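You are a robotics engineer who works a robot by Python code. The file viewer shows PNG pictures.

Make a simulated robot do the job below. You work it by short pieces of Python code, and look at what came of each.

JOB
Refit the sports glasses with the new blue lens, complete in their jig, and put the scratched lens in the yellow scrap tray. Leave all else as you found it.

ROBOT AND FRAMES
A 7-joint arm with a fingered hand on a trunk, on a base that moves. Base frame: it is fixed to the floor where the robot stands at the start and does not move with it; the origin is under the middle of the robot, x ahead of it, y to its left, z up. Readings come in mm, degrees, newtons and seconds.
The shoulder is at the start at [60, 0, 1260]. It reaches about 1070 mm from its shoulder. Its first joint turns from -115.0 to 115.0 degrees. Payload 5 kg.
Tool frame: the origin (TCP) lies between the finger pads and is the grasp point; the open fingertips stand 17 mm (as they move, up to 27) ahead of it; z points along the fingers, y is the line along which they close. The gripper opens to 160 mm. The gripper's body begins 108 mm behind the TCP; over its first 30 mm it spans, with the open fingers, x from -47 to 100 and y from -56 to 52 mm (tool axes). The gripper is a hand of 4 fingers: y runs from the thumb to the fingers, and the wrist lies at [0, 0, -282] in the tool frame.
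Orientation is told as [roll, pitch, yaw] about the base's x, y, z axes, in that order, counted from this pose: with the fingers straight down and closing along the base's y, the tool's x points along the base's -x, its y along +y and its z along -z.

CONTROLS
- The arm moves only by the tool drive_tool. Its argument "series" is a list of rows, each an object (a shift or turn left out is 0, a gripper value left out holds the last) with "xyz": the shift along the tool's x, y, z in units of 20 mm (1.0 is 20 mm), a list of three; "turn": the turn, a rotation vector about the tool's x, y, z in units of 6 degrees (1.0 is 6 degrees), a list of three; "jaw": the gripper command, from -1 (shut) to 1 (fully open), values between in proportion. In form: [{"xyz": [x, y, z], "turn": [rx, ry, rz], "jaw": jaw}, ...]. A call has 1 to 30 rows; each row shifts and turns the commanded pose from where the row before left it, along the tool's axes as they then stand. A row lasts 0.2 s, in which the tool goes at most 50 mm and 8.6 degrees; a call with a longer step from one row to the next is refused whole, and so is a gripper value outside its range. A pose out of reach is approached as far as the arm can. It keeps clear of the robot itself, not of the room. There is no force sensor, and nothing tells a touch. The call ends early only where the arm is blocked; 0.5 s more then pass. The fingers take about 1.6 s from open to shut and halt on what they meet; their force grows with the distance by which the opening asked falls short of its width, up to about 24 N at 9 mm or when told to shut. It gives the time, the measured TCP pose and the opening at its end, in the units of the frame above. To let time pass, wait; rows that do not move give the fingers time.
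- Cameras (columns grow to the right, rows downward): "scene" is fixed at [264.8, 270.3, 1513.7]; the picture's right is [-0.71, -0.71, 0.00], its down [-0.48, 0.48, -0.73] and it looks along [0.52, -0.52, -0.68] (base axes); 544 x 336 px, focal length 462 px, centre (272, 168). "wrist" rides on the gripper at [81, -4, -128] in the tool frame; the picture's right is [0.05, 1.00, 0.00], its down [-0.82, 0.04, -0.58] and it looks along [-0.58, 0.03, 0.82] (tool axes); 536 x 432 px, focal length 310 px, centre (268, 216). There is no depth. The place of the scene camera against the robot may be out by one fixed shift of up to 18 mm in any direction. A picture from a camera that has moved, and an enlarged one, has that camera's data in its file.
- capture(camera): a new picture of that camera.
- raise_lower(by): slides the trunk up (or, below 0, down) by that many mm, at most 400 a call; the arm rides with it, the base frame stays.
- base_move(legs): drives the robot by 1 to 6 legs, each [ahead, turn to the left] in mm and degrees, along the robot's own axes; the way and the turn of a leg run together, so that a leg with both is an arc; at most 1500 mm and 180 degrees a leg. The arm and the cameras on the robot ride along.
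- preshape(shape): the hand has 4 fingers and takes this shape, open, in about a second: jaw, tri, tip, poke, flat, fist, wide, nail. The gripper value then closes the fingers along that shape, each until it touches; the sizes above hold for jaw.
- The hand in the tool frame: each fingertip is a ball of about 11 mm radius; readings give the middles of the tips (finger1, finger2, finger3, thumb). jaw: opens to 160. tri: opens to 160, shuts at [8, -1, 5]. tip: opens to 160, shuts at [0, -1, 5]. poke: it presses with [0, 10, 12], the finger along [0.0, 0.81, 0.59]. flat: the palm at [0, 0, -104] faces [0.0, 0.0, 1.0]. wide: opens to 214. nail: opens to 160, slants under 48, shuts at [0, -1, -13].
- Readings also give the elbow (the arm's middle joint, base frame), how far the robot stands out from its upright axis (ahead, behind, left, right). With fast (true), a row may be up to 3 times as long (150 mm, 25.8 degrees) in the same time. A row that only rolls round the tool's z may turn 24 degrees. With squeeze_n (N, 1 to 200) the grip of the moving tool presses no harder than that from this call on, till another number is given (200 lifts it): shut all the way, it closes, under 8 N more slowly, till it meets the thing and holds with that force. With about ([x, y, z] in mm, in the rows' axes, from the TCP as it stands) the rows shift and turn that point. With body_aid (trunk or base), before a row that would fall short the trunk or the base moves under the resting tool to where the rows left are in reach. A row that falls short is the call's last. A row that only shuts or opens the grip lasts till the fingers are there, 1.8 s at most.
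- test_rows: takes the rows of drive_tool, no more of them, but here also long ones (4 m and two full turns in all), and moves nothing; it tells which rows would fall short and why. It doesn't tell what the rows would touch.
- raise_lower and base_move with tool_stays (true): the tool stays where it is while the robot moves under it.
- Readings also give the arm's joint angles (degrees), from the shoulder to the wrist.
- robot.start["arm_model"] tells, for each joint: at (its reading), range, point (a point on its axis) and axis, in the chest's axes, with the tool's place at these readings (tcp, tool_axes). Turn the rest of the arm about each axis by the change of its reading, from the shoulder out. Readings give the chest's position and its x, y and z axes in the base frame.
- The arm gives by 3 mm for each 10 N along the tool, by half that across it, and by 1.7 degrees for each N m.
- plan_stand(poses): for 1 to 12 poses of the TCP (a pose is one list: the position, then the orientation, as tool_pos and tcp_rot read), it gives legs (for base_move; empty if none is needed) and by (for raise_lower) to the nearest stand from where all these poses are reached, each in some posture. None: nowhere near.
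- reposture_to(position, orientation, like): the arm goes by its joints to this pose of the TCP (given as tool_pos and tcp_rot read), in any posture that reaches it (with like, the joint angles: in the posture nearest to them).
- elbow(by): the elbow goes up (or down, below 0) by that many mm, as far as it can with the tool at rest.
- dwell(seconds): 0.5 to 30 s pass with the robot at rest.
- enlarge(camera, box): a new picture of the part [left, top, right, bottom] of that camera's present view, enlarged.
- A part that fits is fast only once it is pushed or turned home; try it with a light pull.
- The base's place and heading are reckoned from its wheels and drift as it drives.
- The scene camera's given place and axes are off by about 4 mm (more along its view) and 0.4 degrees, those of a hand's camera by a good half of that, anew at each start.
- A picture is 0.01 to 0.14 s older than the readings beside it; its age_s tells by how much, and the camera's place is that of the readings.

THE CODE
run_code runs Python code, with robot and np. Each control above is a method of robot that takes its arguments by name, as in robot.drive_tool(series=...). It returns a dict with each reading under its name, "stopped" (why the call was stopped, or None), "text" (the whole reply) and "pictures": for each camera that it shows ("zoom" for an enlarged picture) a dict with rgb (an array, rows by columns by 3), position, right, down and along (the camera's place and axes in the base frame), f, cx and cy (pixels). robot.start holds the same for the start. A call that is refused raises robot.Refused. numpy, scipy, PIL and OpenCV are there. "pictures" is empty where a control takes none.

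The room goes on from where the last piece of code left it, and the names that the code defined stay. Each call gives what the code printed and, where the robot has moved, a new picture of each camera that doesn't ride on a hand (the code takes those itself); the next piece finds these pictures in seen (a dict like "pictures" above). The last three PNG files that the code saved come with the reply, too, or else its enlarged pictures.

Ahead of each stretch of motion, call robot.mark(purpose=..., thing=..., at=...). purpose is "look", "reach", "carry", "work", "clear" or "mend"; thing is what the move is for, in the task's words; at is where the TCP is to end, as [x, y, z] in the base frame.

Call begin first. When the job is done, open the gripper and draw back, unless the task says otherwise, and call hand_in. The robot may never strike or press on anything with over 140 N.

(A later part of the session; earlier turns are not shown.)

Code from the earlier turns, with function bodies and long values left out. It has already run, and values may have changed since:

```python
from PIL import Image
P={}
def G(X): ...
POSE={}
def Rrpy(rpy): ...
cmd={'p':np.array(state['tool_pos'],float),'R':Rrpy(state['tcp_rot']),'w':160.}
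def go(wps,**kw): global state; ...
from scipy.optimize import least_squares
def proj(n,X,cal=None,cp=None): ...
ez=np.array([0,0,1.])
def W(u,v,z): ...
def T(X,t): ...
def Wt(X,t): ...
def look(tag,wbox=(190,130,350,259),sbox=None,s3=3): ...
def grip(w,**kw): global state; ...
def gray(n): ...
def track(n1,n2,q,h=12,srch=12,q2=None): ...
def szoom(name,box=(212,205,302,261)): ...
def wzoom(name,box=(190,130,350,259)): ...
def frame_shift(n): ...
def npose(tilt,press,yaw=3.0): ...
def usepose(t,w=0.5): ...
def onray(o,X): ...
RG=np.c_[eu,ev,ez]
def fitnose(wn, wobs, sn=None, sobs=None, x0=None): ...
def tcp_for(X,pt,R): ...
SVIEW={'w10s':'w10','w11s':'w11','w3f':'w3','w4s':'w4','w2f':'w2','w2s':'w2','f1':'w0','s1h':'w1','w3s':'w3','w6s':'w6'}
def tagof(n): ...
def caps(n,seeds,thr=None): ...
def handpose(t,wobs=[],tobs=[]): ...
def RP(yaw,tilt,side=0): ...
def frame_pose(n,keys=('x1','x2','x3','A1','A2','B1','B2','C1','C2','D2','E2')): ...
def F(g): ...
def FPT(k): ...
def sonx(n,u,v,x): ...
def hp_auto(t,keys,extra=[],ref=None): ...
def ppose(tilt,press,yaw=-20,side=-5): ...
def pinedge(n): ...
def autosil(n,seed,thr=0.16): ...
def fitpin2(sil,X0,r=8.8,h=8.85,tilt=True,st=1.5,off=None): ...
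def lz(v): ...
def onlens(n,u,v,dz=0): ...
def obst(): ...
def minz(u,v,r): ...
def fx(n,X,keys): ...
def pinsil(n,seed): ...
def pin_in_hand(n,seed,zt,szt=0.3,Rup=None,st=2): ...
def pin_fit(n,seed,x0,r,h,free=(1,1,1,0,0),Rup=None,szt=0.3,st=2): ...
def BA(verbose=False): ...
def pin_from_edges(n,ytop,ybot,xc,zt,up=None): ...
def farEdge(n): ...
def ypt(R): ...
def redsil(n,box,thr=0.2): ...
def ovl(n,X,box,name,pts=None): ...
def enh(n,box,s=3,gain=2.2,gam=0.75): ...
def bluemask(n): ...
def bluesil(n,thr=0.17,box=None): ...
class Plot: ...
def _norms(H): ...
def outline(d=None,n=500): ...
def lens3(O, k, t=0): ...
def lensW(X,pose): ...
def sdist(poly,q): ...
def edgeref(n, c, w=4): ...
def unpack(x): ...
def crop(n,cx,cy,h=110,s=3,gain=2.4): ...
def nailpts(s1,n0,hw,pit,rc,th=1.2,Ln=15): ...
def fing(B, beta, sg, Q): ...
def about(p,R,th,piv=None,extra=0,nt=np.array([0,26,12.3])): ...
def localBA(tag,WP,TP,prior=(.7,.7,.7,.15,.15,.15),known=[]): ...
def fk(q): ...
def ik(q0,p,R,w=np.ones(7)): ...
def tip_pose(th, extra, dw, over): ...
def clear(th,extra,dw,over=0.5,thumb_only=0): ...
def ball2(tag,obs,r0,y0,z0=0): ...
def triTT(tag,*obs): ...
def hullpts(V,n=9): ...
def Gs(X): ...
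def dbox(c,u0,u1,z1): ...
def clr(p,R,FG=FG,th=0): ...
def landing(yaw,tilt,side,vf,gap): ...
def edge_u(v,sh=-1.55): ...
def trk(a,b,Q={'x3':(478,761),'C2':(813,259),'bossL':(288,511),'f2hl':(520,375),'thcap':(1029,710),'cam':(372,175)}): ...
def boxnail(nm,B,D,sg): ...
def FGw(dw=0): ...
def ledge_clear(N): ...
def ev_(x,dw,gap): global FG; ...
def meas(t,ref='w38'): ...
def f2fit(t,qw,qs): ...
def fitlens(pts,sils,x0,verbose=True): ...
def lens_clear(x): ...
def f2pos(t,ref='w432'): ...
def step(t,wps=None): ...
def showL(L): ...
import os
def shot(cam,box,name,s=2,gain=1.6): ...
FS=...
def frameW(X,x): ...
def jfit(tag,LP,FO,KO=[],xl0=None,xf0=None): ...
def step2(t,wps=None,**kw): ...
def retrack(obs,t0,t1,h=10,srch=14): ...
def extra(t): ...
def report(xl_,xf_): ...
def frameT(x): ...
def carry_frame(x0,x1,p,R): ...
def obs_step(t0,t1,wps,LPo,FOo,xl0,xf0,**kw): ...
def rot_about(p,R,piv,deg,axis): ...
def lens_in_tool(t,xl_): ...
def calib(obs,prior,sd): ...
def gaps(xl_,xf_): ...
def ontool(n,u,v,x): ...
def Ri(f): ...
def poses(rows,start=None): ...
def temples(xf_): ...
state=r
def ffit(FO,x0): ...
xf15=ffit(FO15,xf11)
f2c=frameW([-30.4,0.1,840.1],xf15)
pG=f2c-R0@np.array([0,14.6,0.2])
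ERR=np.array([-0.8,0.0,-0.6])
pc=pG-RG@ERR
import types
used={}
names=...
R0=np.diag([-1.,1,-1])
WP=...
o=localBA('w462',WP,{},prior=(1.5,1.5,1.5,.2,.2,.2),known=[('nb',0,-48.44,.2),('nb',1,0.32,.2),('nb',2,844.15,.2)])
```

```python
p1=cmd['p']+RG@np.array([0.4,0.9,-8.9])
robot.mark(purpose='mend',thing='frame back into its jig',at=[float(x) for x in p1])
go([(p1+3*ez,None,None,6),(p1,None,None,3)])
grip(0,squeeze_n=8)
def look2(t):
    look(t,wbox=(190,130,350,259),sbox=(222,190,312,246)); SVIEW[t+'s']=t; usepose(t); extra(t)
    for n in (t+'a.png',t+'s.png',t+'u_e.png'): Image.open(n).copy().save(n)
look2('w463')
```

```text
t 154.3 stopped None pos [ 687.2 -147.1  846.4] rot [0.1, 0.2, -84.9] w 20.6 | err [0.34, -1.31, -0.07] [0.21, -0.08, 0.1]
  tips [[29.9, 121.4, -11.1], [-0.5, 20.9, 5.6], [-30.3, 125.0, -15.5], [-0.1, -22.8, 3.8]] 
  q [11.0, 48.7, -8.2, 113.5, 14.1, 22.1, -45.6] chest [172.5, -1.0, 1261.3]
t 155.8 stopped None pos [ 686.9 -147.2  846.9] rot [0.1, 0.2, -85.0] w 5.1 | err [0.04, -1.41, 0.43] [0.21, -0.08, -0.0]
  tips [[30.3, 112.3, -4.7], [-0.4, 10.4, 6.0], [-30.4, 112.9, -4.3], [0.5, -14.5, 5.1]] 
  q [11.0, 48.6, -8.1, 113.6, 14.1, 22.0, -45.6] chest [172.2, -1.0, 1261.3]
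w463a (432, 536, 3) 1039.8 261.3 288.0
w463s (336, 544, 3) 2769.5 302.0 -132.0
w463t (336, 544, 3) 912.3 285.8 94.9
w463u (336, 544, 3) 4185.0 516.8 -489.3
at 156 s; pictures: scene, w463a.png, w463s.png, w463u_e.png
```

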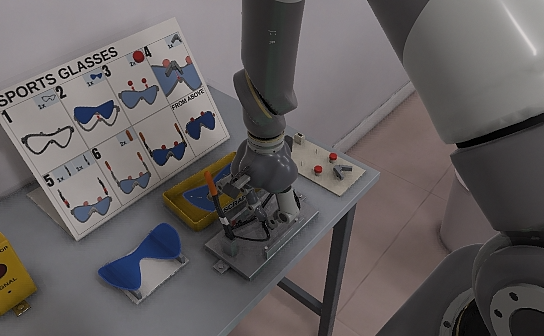

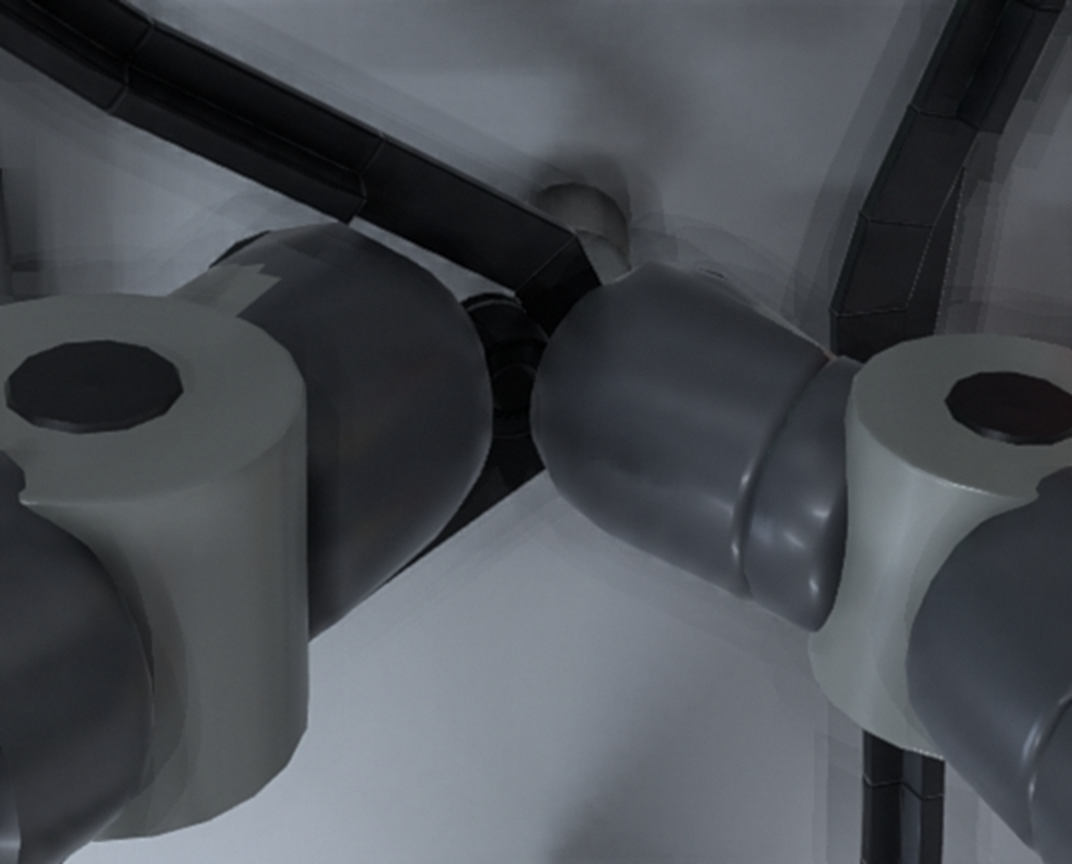

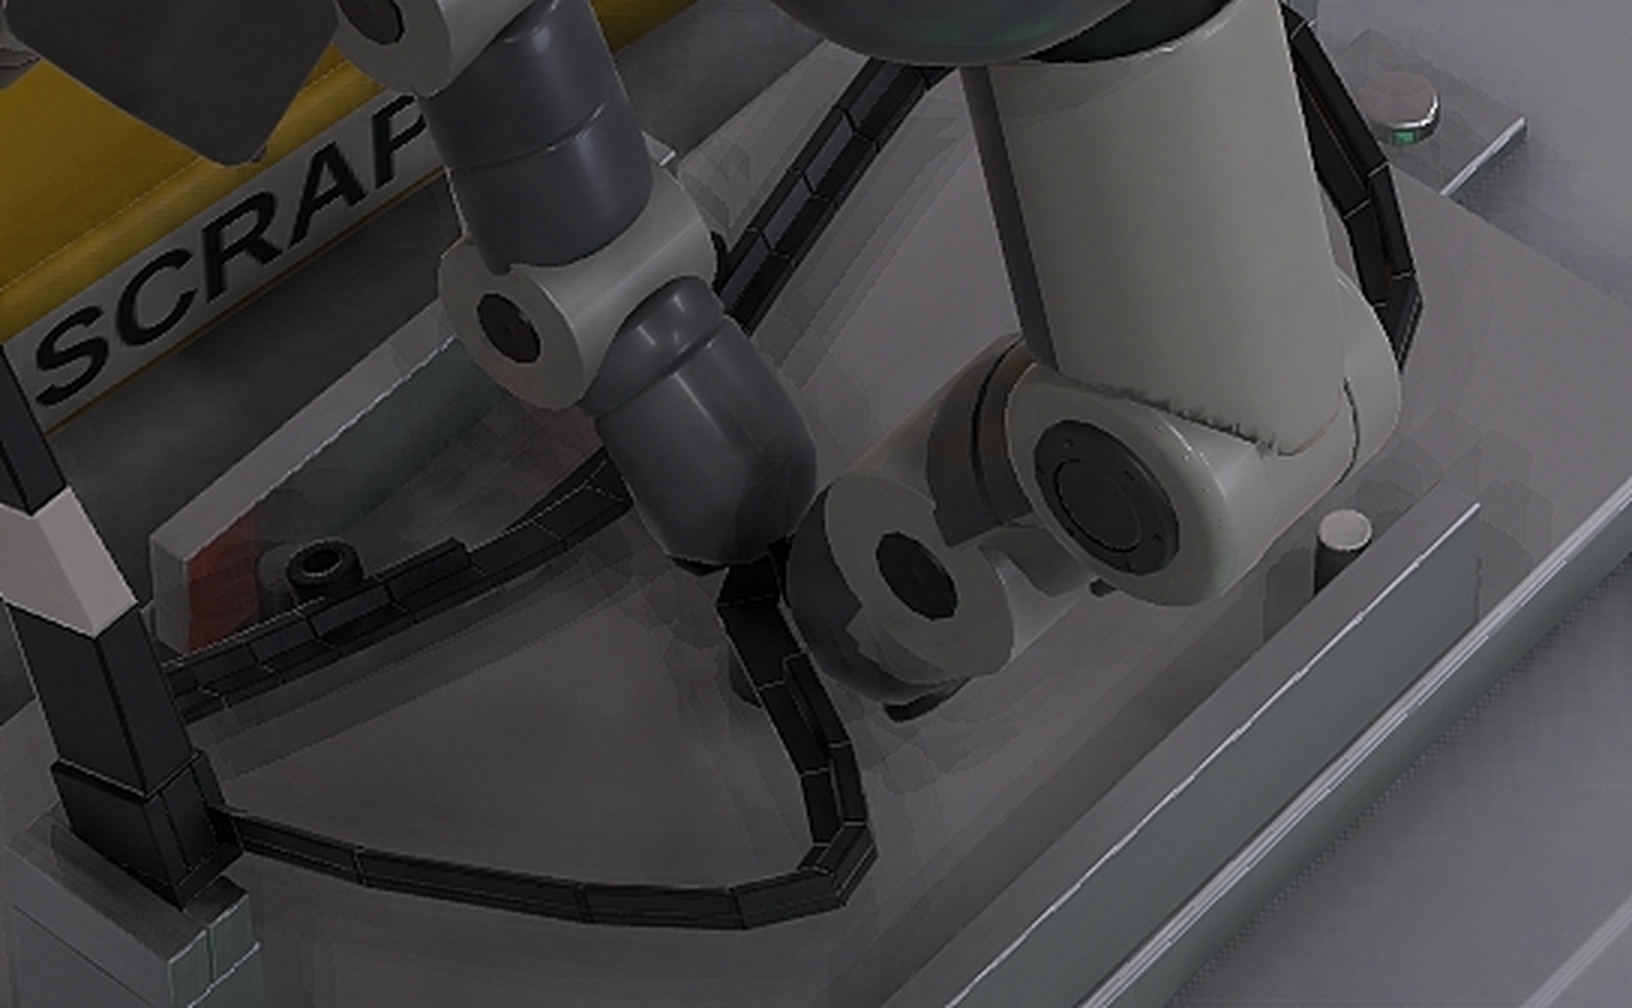

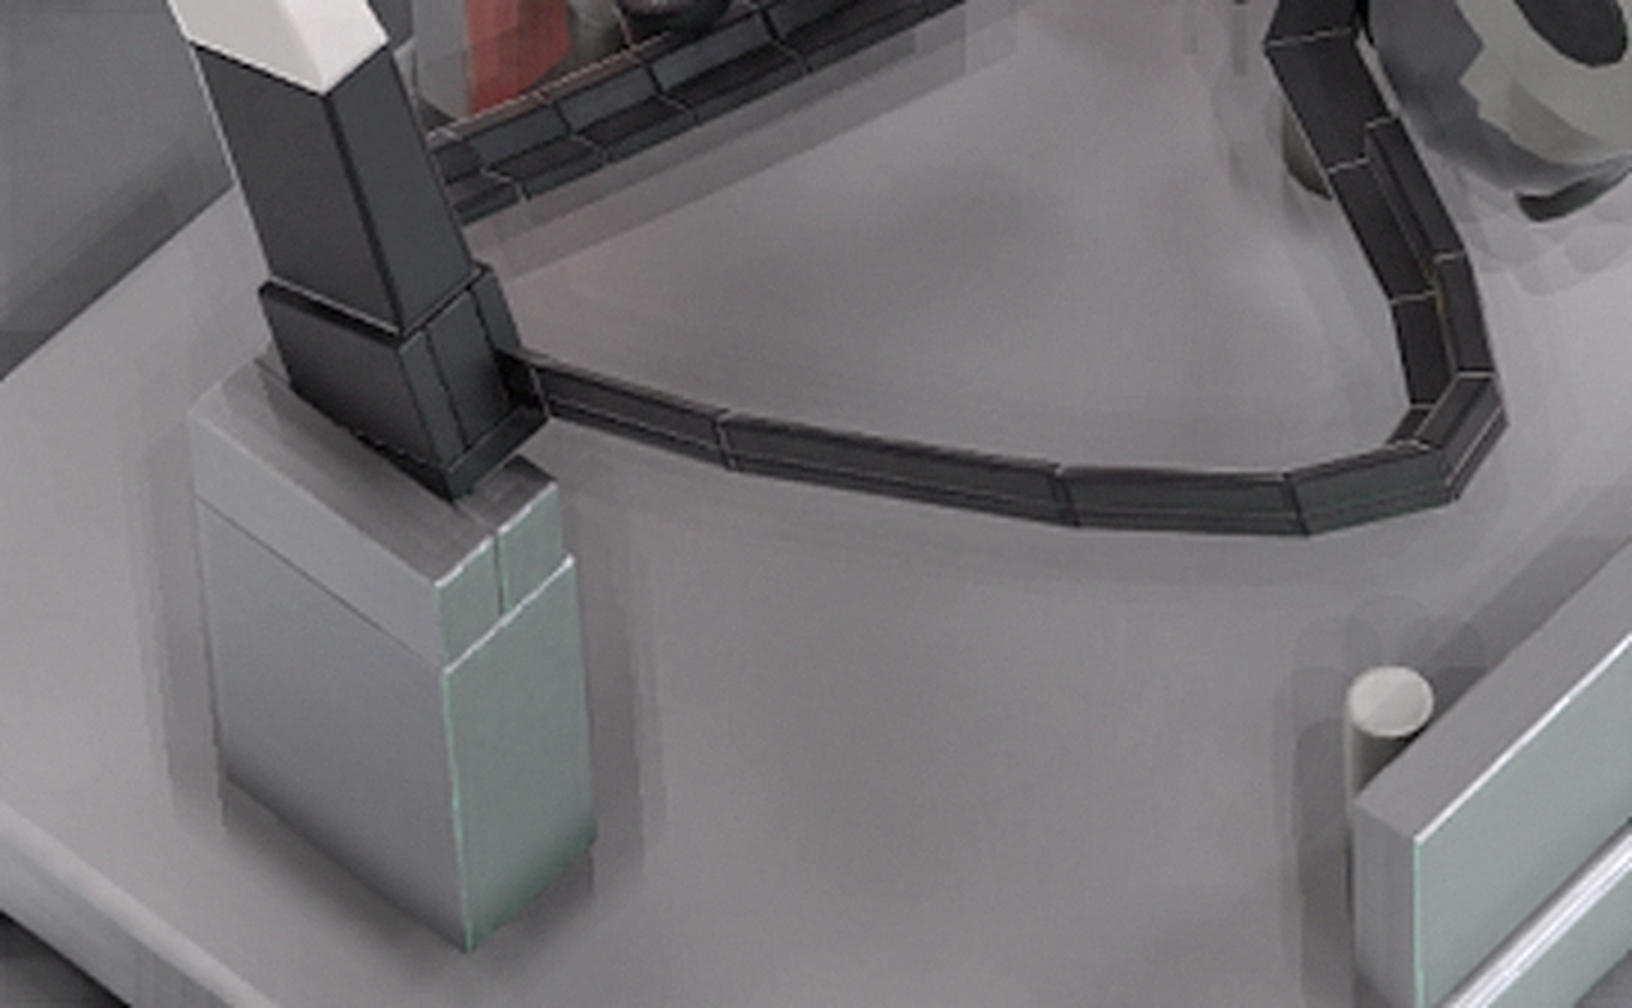

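```python
pG0,RG0=cmd['p'].copy(),cmd['R'].copy()
def fpath(x): return carry_frame(xf15,np.array(x,float),pG0,RG0)
def fchk(x):
    x=np.array(x,float); p,R=fpath(x)
    print(x,G(p),ypt(R),'pin edge',G(frameW([3.5,30,829],x)),'hinge f',G(frameW([-39,80,852],x))-[-39,80,852],'b',G(frameW([-27,80,852],x))-[-27,80,852])
for x in (xf15,[-0.3,0.2,7.6,-0.1,16.6,0],[-1.2,0.2,8.6,-0.1,14.5,0],[-2.2,0.1,8.6,0,12.4,0],[0.3,0,7.3,0,10.5,0]): fchk(x)
wps=[(*fpath([-0.3,0.2,7.6,-0.1,16.6,0]),None,3),(*fpath([-1.2,0.2,8.9,-0.1,14.5,0]),None,3)]
go(wps); look2('w464')
FOs=[('pl','w461s',322,561),('tl','w453t',473,309),('r3','w463u',1307,535),('h2','w463u',402,335),('r1','w463u',731,469)]
FOs=[('pl','w463s',322,561),('tl','w463t',473,309),('r3','w463u',1307,535),('h2','w463u',402,335),('r1','w463u',731,469)]
def ftrack(FO,t0,t1,x0):
    out=[]
    for k,n,u,v in FO:
        n1=n.replace(t0,t1); d,sc=track(n,n1,(u,v),h=10,srch=28); s=P[n]['s']
        if sc>0.6: out.append((k,n1,u+d[0]*s,v+d[1]*s))
        else: print('lost',k,sc)
    s=least_squares(lambda x:np.r_[np.concatenate([(proj(n,frameW(FS[k],x))-(u,v))/2 for k,n,u,v in out]),x[1]/0.7,x[3]/0.7,x[5]/0.7],x0,loss='soft_l1'); print('frame',s.x,np.round(s.fun*2,0))
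    return out,s.x
_,x63=ftrack(FOs,'w463','w463',xf15)
FO64,x64=ftrack(FOs,'w463','w464',xf15)
```

```text
[ 0.07  0.26  5.79 -0.15 18.09  0.07] [-46.94   1.23 846.47] [0. 0. 0.] pin edge [ -4.81  30.23 824.42] hinge f [0.85 0.26 7.36] b [0.26 0.27 3.64]
[-0.3  0.2  7.6 -0.1 16.6  0. ] [-47.05   1.2  847.92] [-0.1  1.5  0. ] pin edge [ -4.33  30.15 827.  ] hinge f [0.5  0.2  9.09] b [0.   0.2  5.66]
[-1.2  0.2  8.6 -0.1 14.5  0. ] [-47.59   1.2  848.42] [-0.1  3.6  0. ] pin edge [ -4.13  30.16 829.08] hinge f [-0.53  0.2   9.9 ] b [-0.91  0.2   6.9 ]
[-2.2  0.1  8.6  0.  12.4  0. ] [-48.21   1.12 847.94] [-0.1  5.7  0.1] pin edge [ -4.06  30.1  830.25] hinge f [-1.63  0.1   9.84] b [-1.91  0.1   7.26]
[ 0.3  0.   7.3  0.  10.5  0. ] [-45.35   1.02 846.22] [-0.1  7.6  0.1] pin edge [ -0.64  30.   830.  ] hinge f [0.76 0.   8.36] b [0.56 0.   6.17]
t 156.6 stopped None pos [ 684.7 -146.8  847. ] rot [3.6, 0.0, -85.0] w 4.9 | err [-1.52, -0.92, -1.72] [-0.04, -0.01, 0.07]
  tips [[30.3, 96.5, 3.6], [-0.4, 10.4, 6.0], [-29.6, 97.0, 4.4], [0.0, -14.4, 3.4]] 
  q [14.9, 47.3, -4.6, 116.6, 16.6, 15.8, -46.7] chest [172.2, -0.9, 1261.3]
w464a (432, 536, 3) 1039.8 261.3 288.0
w464s (336, 544, 3) 2769.5 302.0 -132.0
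w464t (336, 544, 3) 912.3 285.8 94.9
w464u (336, 544, 3) 4185.0 516.8 -489.3
frame [ 0.    0.45  5.89 -0.02 18.04  0.18] [-0.  0. -0.  0. -1.  0.  2.  0. -0. -0.  1. -0.  1.]
frame [ 0.43  0.13  5.38  0.01 18.5   0.25] [-0. -0. -1. -1. -2.  0.  2.  0.  0.  0.  0.  0.  1.]
at 157 s; pictures: scene, w464a.png, w464s.png, w464u_e.png
```

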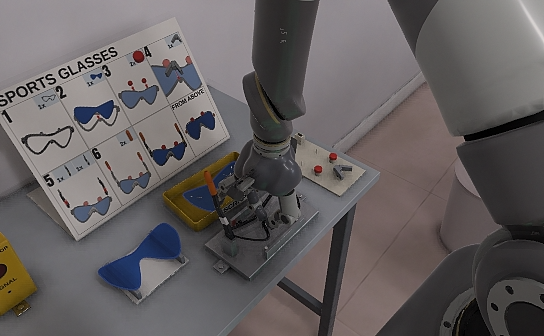

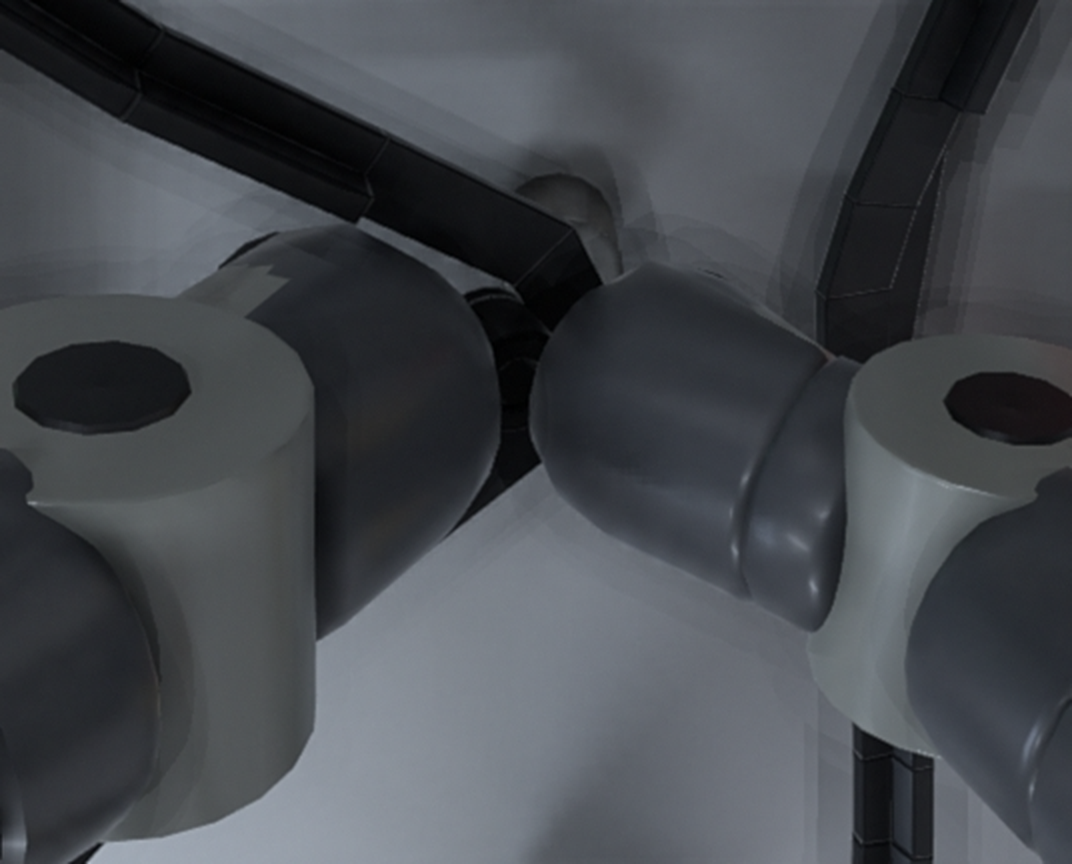

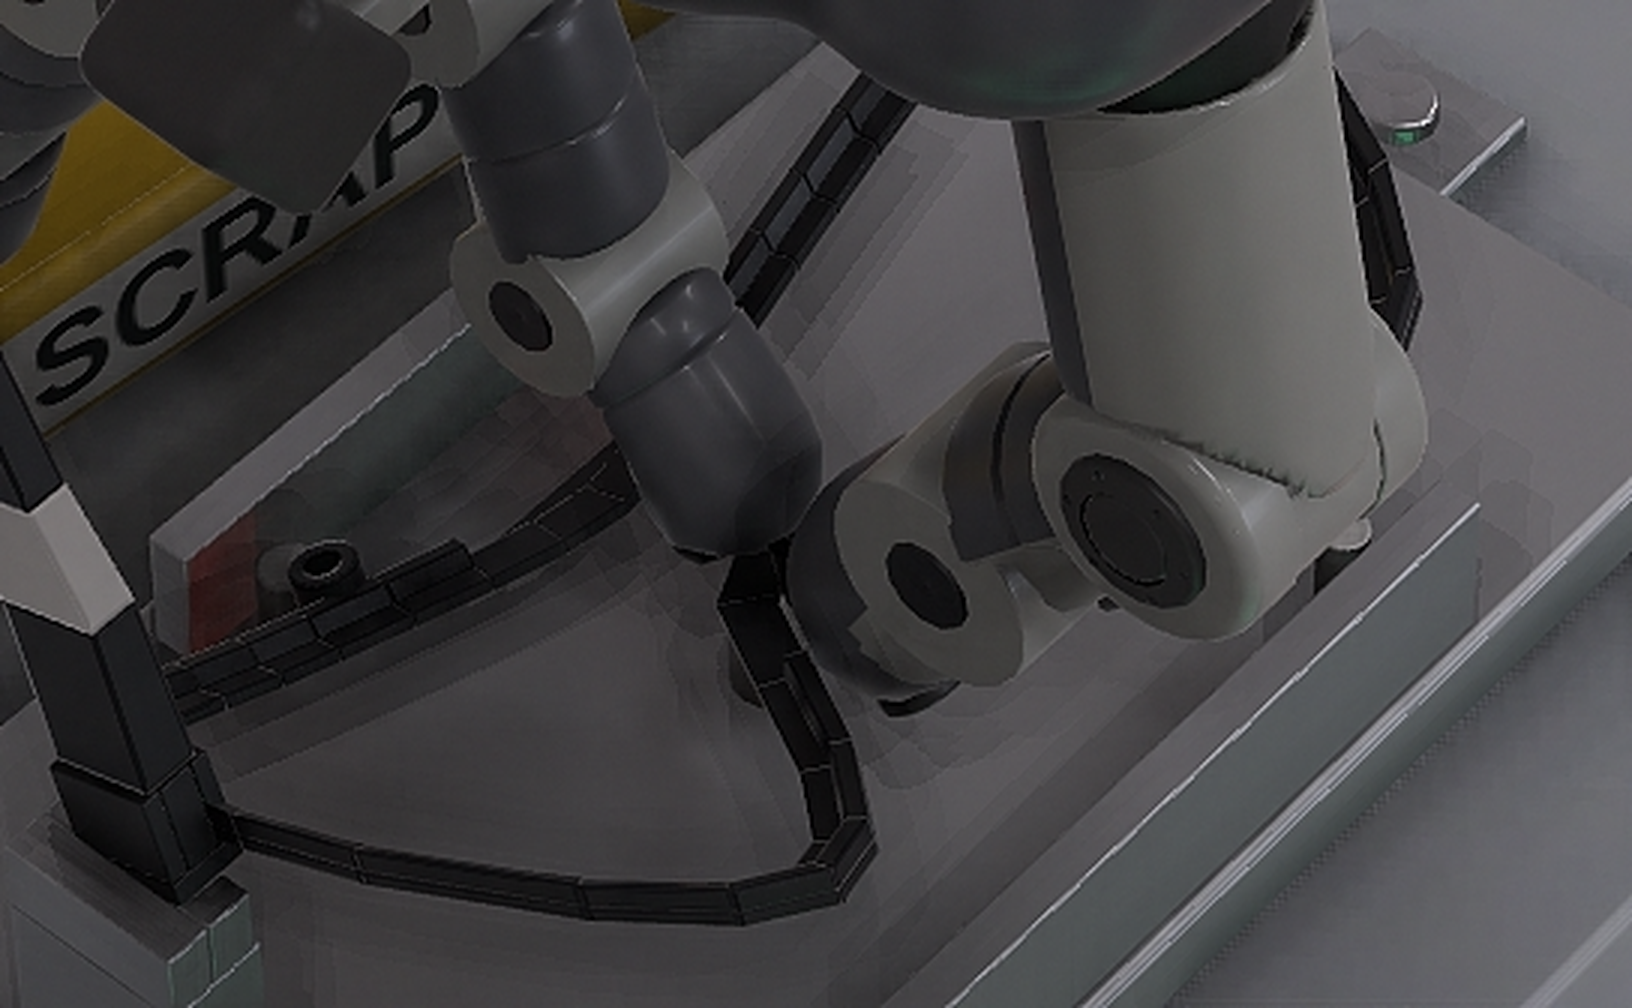

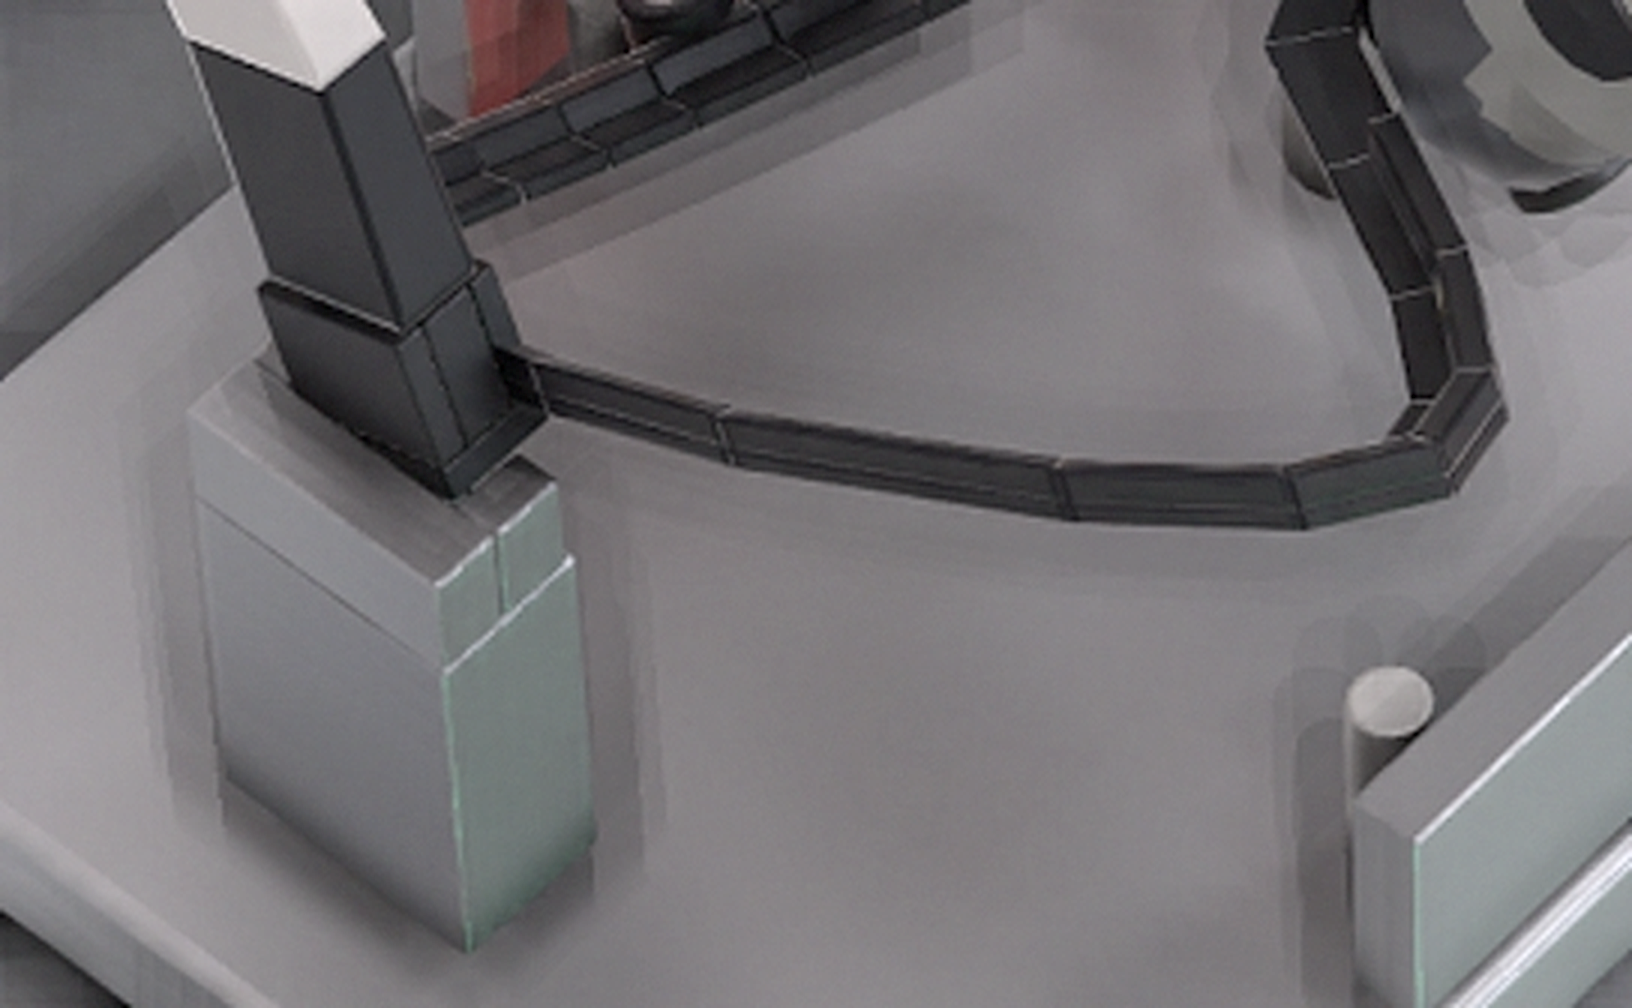

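```python
p1=cmd['p']+RG@np.array([0.6,0,2.5])
go([(p1,None,None,1.3)]); look2('w465')
FO65,x65=ftrack(FO64,'w464','w465',x64)
for X in ([3.5,30,829],[-39,80,852],[-27,80,852],[-44.1,0,834.1]): print(X,G(frameW(X,x64)),G(frameW(X,x65)))
```

```text
t 157.5 stopped None pos [ 685.  -147.5  851.2] rot [3.6, 0.1, -85.0] w 2.4 | err [-1.81, -1.68, -0.02] [0.06, -0.0, 0.07]
  tips [[29.9, 101.6, 0.7], [0.3, 6.5, 3.8], [-29.4, 103.5, 0.8], [-0.3, -13.0, 3.1]] 
  q [14.8, 46.9, -4.7, 116.7, 16.4, 16.3, -46.7] chest [172.1, -0.9, 1261.3]
w465a (432, 536, 3) 1039.8 261.3 288.0
w465s (336, 544, 3) 2769.5 302.0 -132.0
w465t (336, 544, 3) 912.3 285.8 94.9
w465u (336, 544, 3) 4185.0 516.8 -489.3
frame [ 0.04  0.38  5.74  0.02 17.99  0.17] [-0.  0. -0.  0. -1.  0.  2. -0. -0. -0.  1.  0.  0.]
[3.5, 30, 829] [ -4.75  30.28 823.91] [ -4.81  30.49 824.52]
[-39, 80, 852] [-37.97  80.11 859.25] [-38.28  80.36 859.56]
[-27, 80, 852] [-26.59  80.16 855.44] [-26.86  80.4  855.86]
[-44.1, 0, 834.1] [-48.14   0.08 843.82] [-48.42   0.35 844.04]
at 157 s; pictures: scene, w465a.png, w465s.png, w465u_e.png
```

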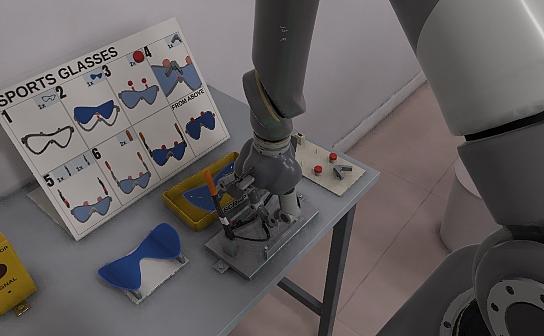

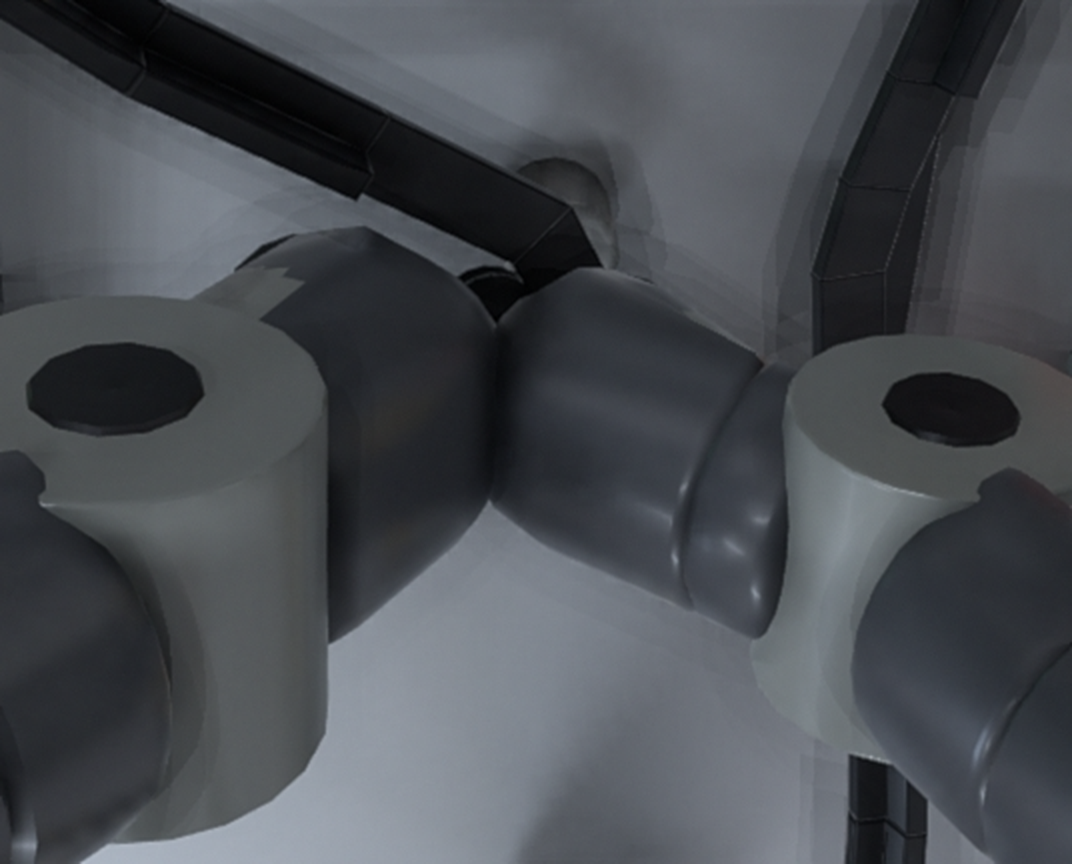

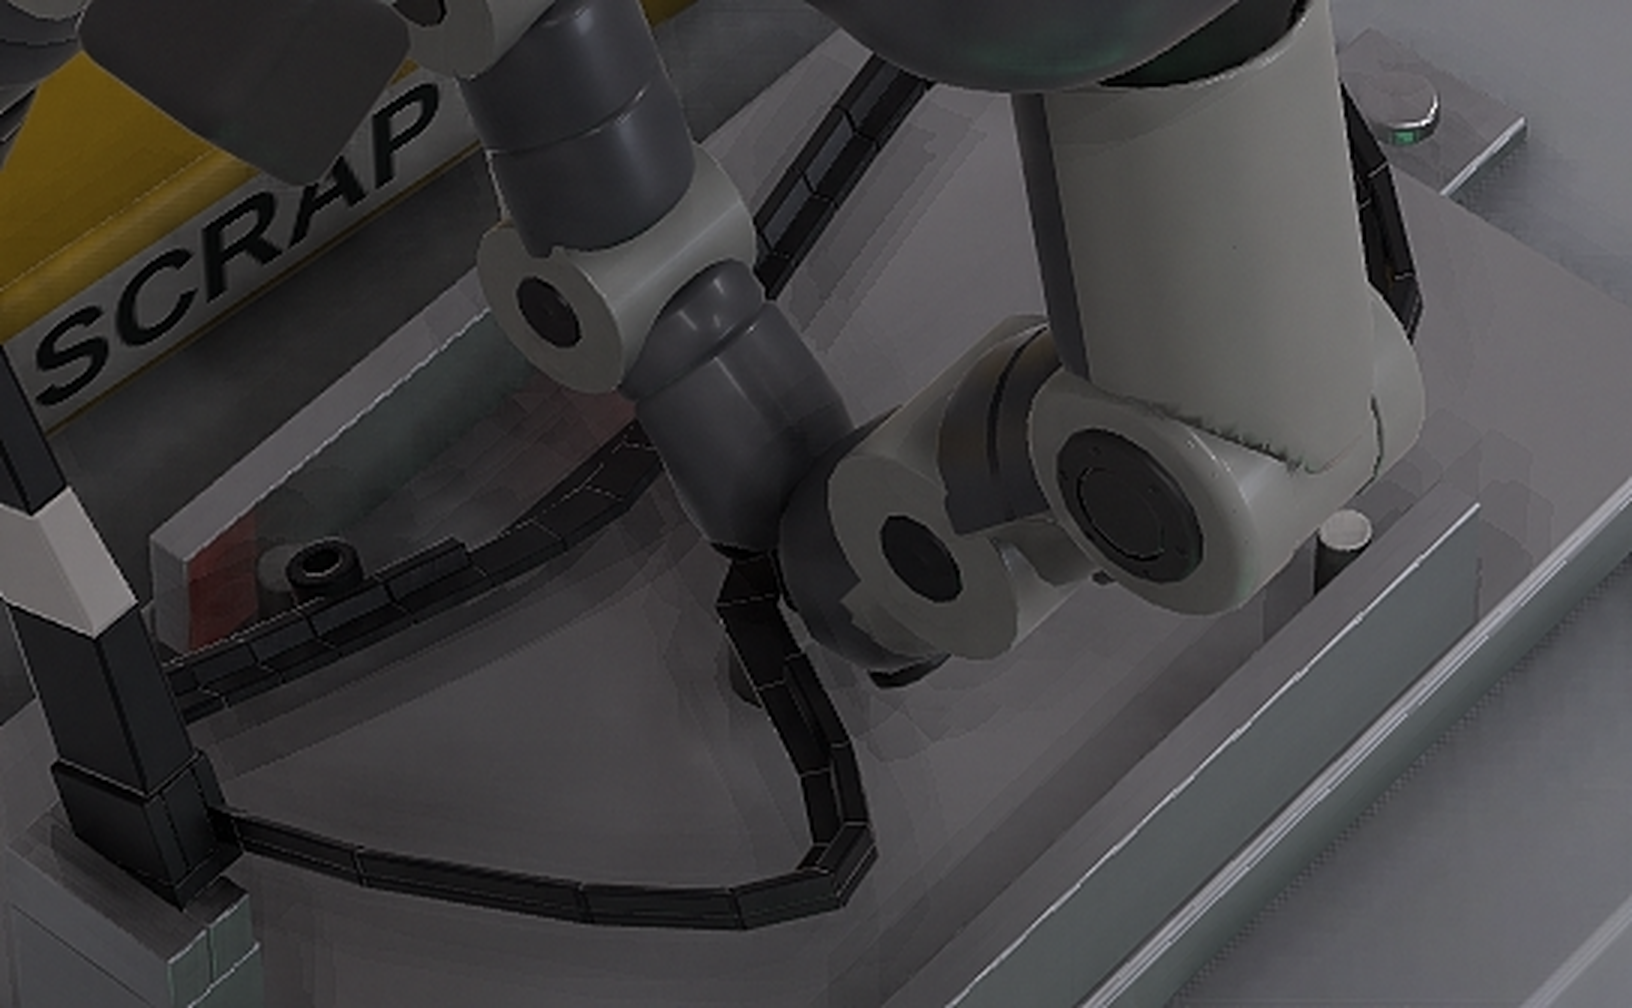

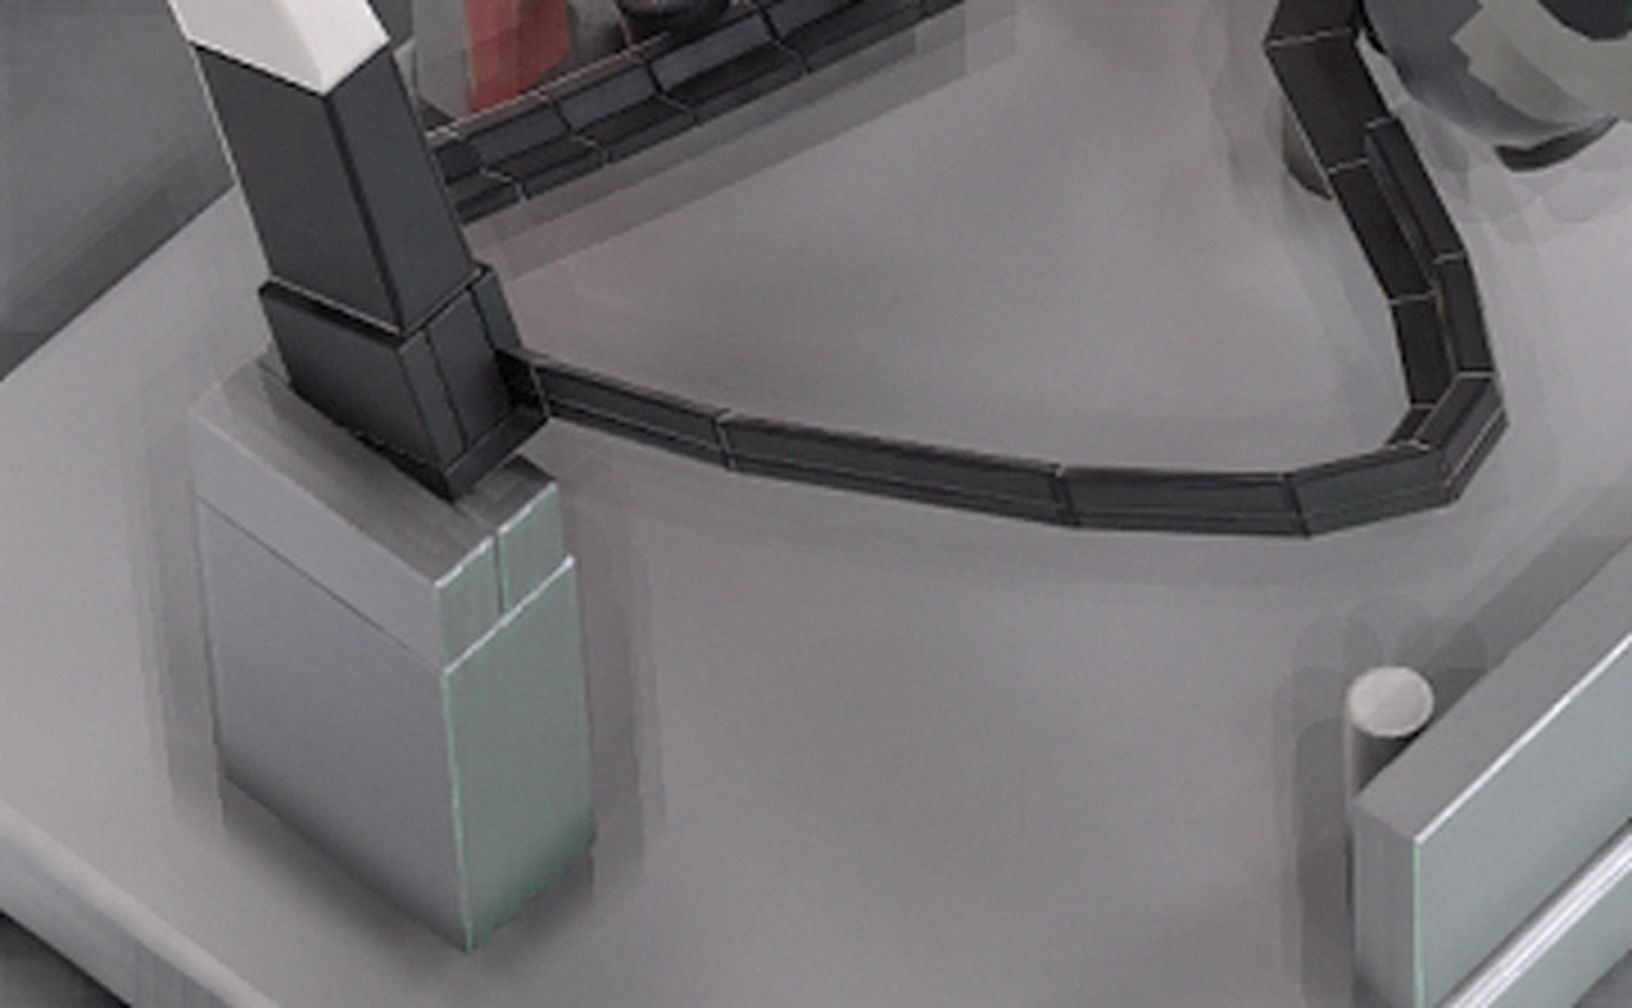

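```python
RB=RP(16.9,2,0)
f2t=W(-31.9,8.7,837.5); pB=f2t-RB@np.array([0,17.2,0.6]); print(G(pB),G(pB+RB@[0,-18.6,-1.2]))
pB=pB-0.7*(RB@np.array([0,1,0]))
ERR=np.array([-0.8,-0.7,-0.3]); pc=pB-RG@ERR
go([(cmd['p']+3*ez,RP(8,3,0),18,10),(pc+13*ez,RB,None,10),(pc+8*ez,None,None,5)])
look2('w466')
```

```text
[-48.37   3.7  837.5 ] [-66.19  -1.72 838.05]
t 158.8 stopped None pos [ 685.3 -144.4  844.7] rot [2.0, 0.1, -68.1] w 18.6 | err [-0.01, -1.45, -1.07] [0.09, 0.04, 0.0]
  tips [[30.1, 122.8, -13.2], [-0.1, 18.7, 6.1], [-30.3, 124.8, -15.6], [-0.6, -21.9, 3.8]] 
  q [16.0, 48.0, -2.8, 115.2, 7.9, 18.1, -56.2] chest [172.2, -1.1, 1261.3]
w466a (432, 536, 3) 1039.8 261.3 288.0
w466s (336, 544, 3) 2769.5 302.0 -132.0
w466t (336, 544, 3) 912.3 285.8 94.9
w466u (336, 544, 3) 4185.0 516.8 -489.3
at 159 s; pictures: scene, w466a.png, w466s.png, w466u_e.png
```

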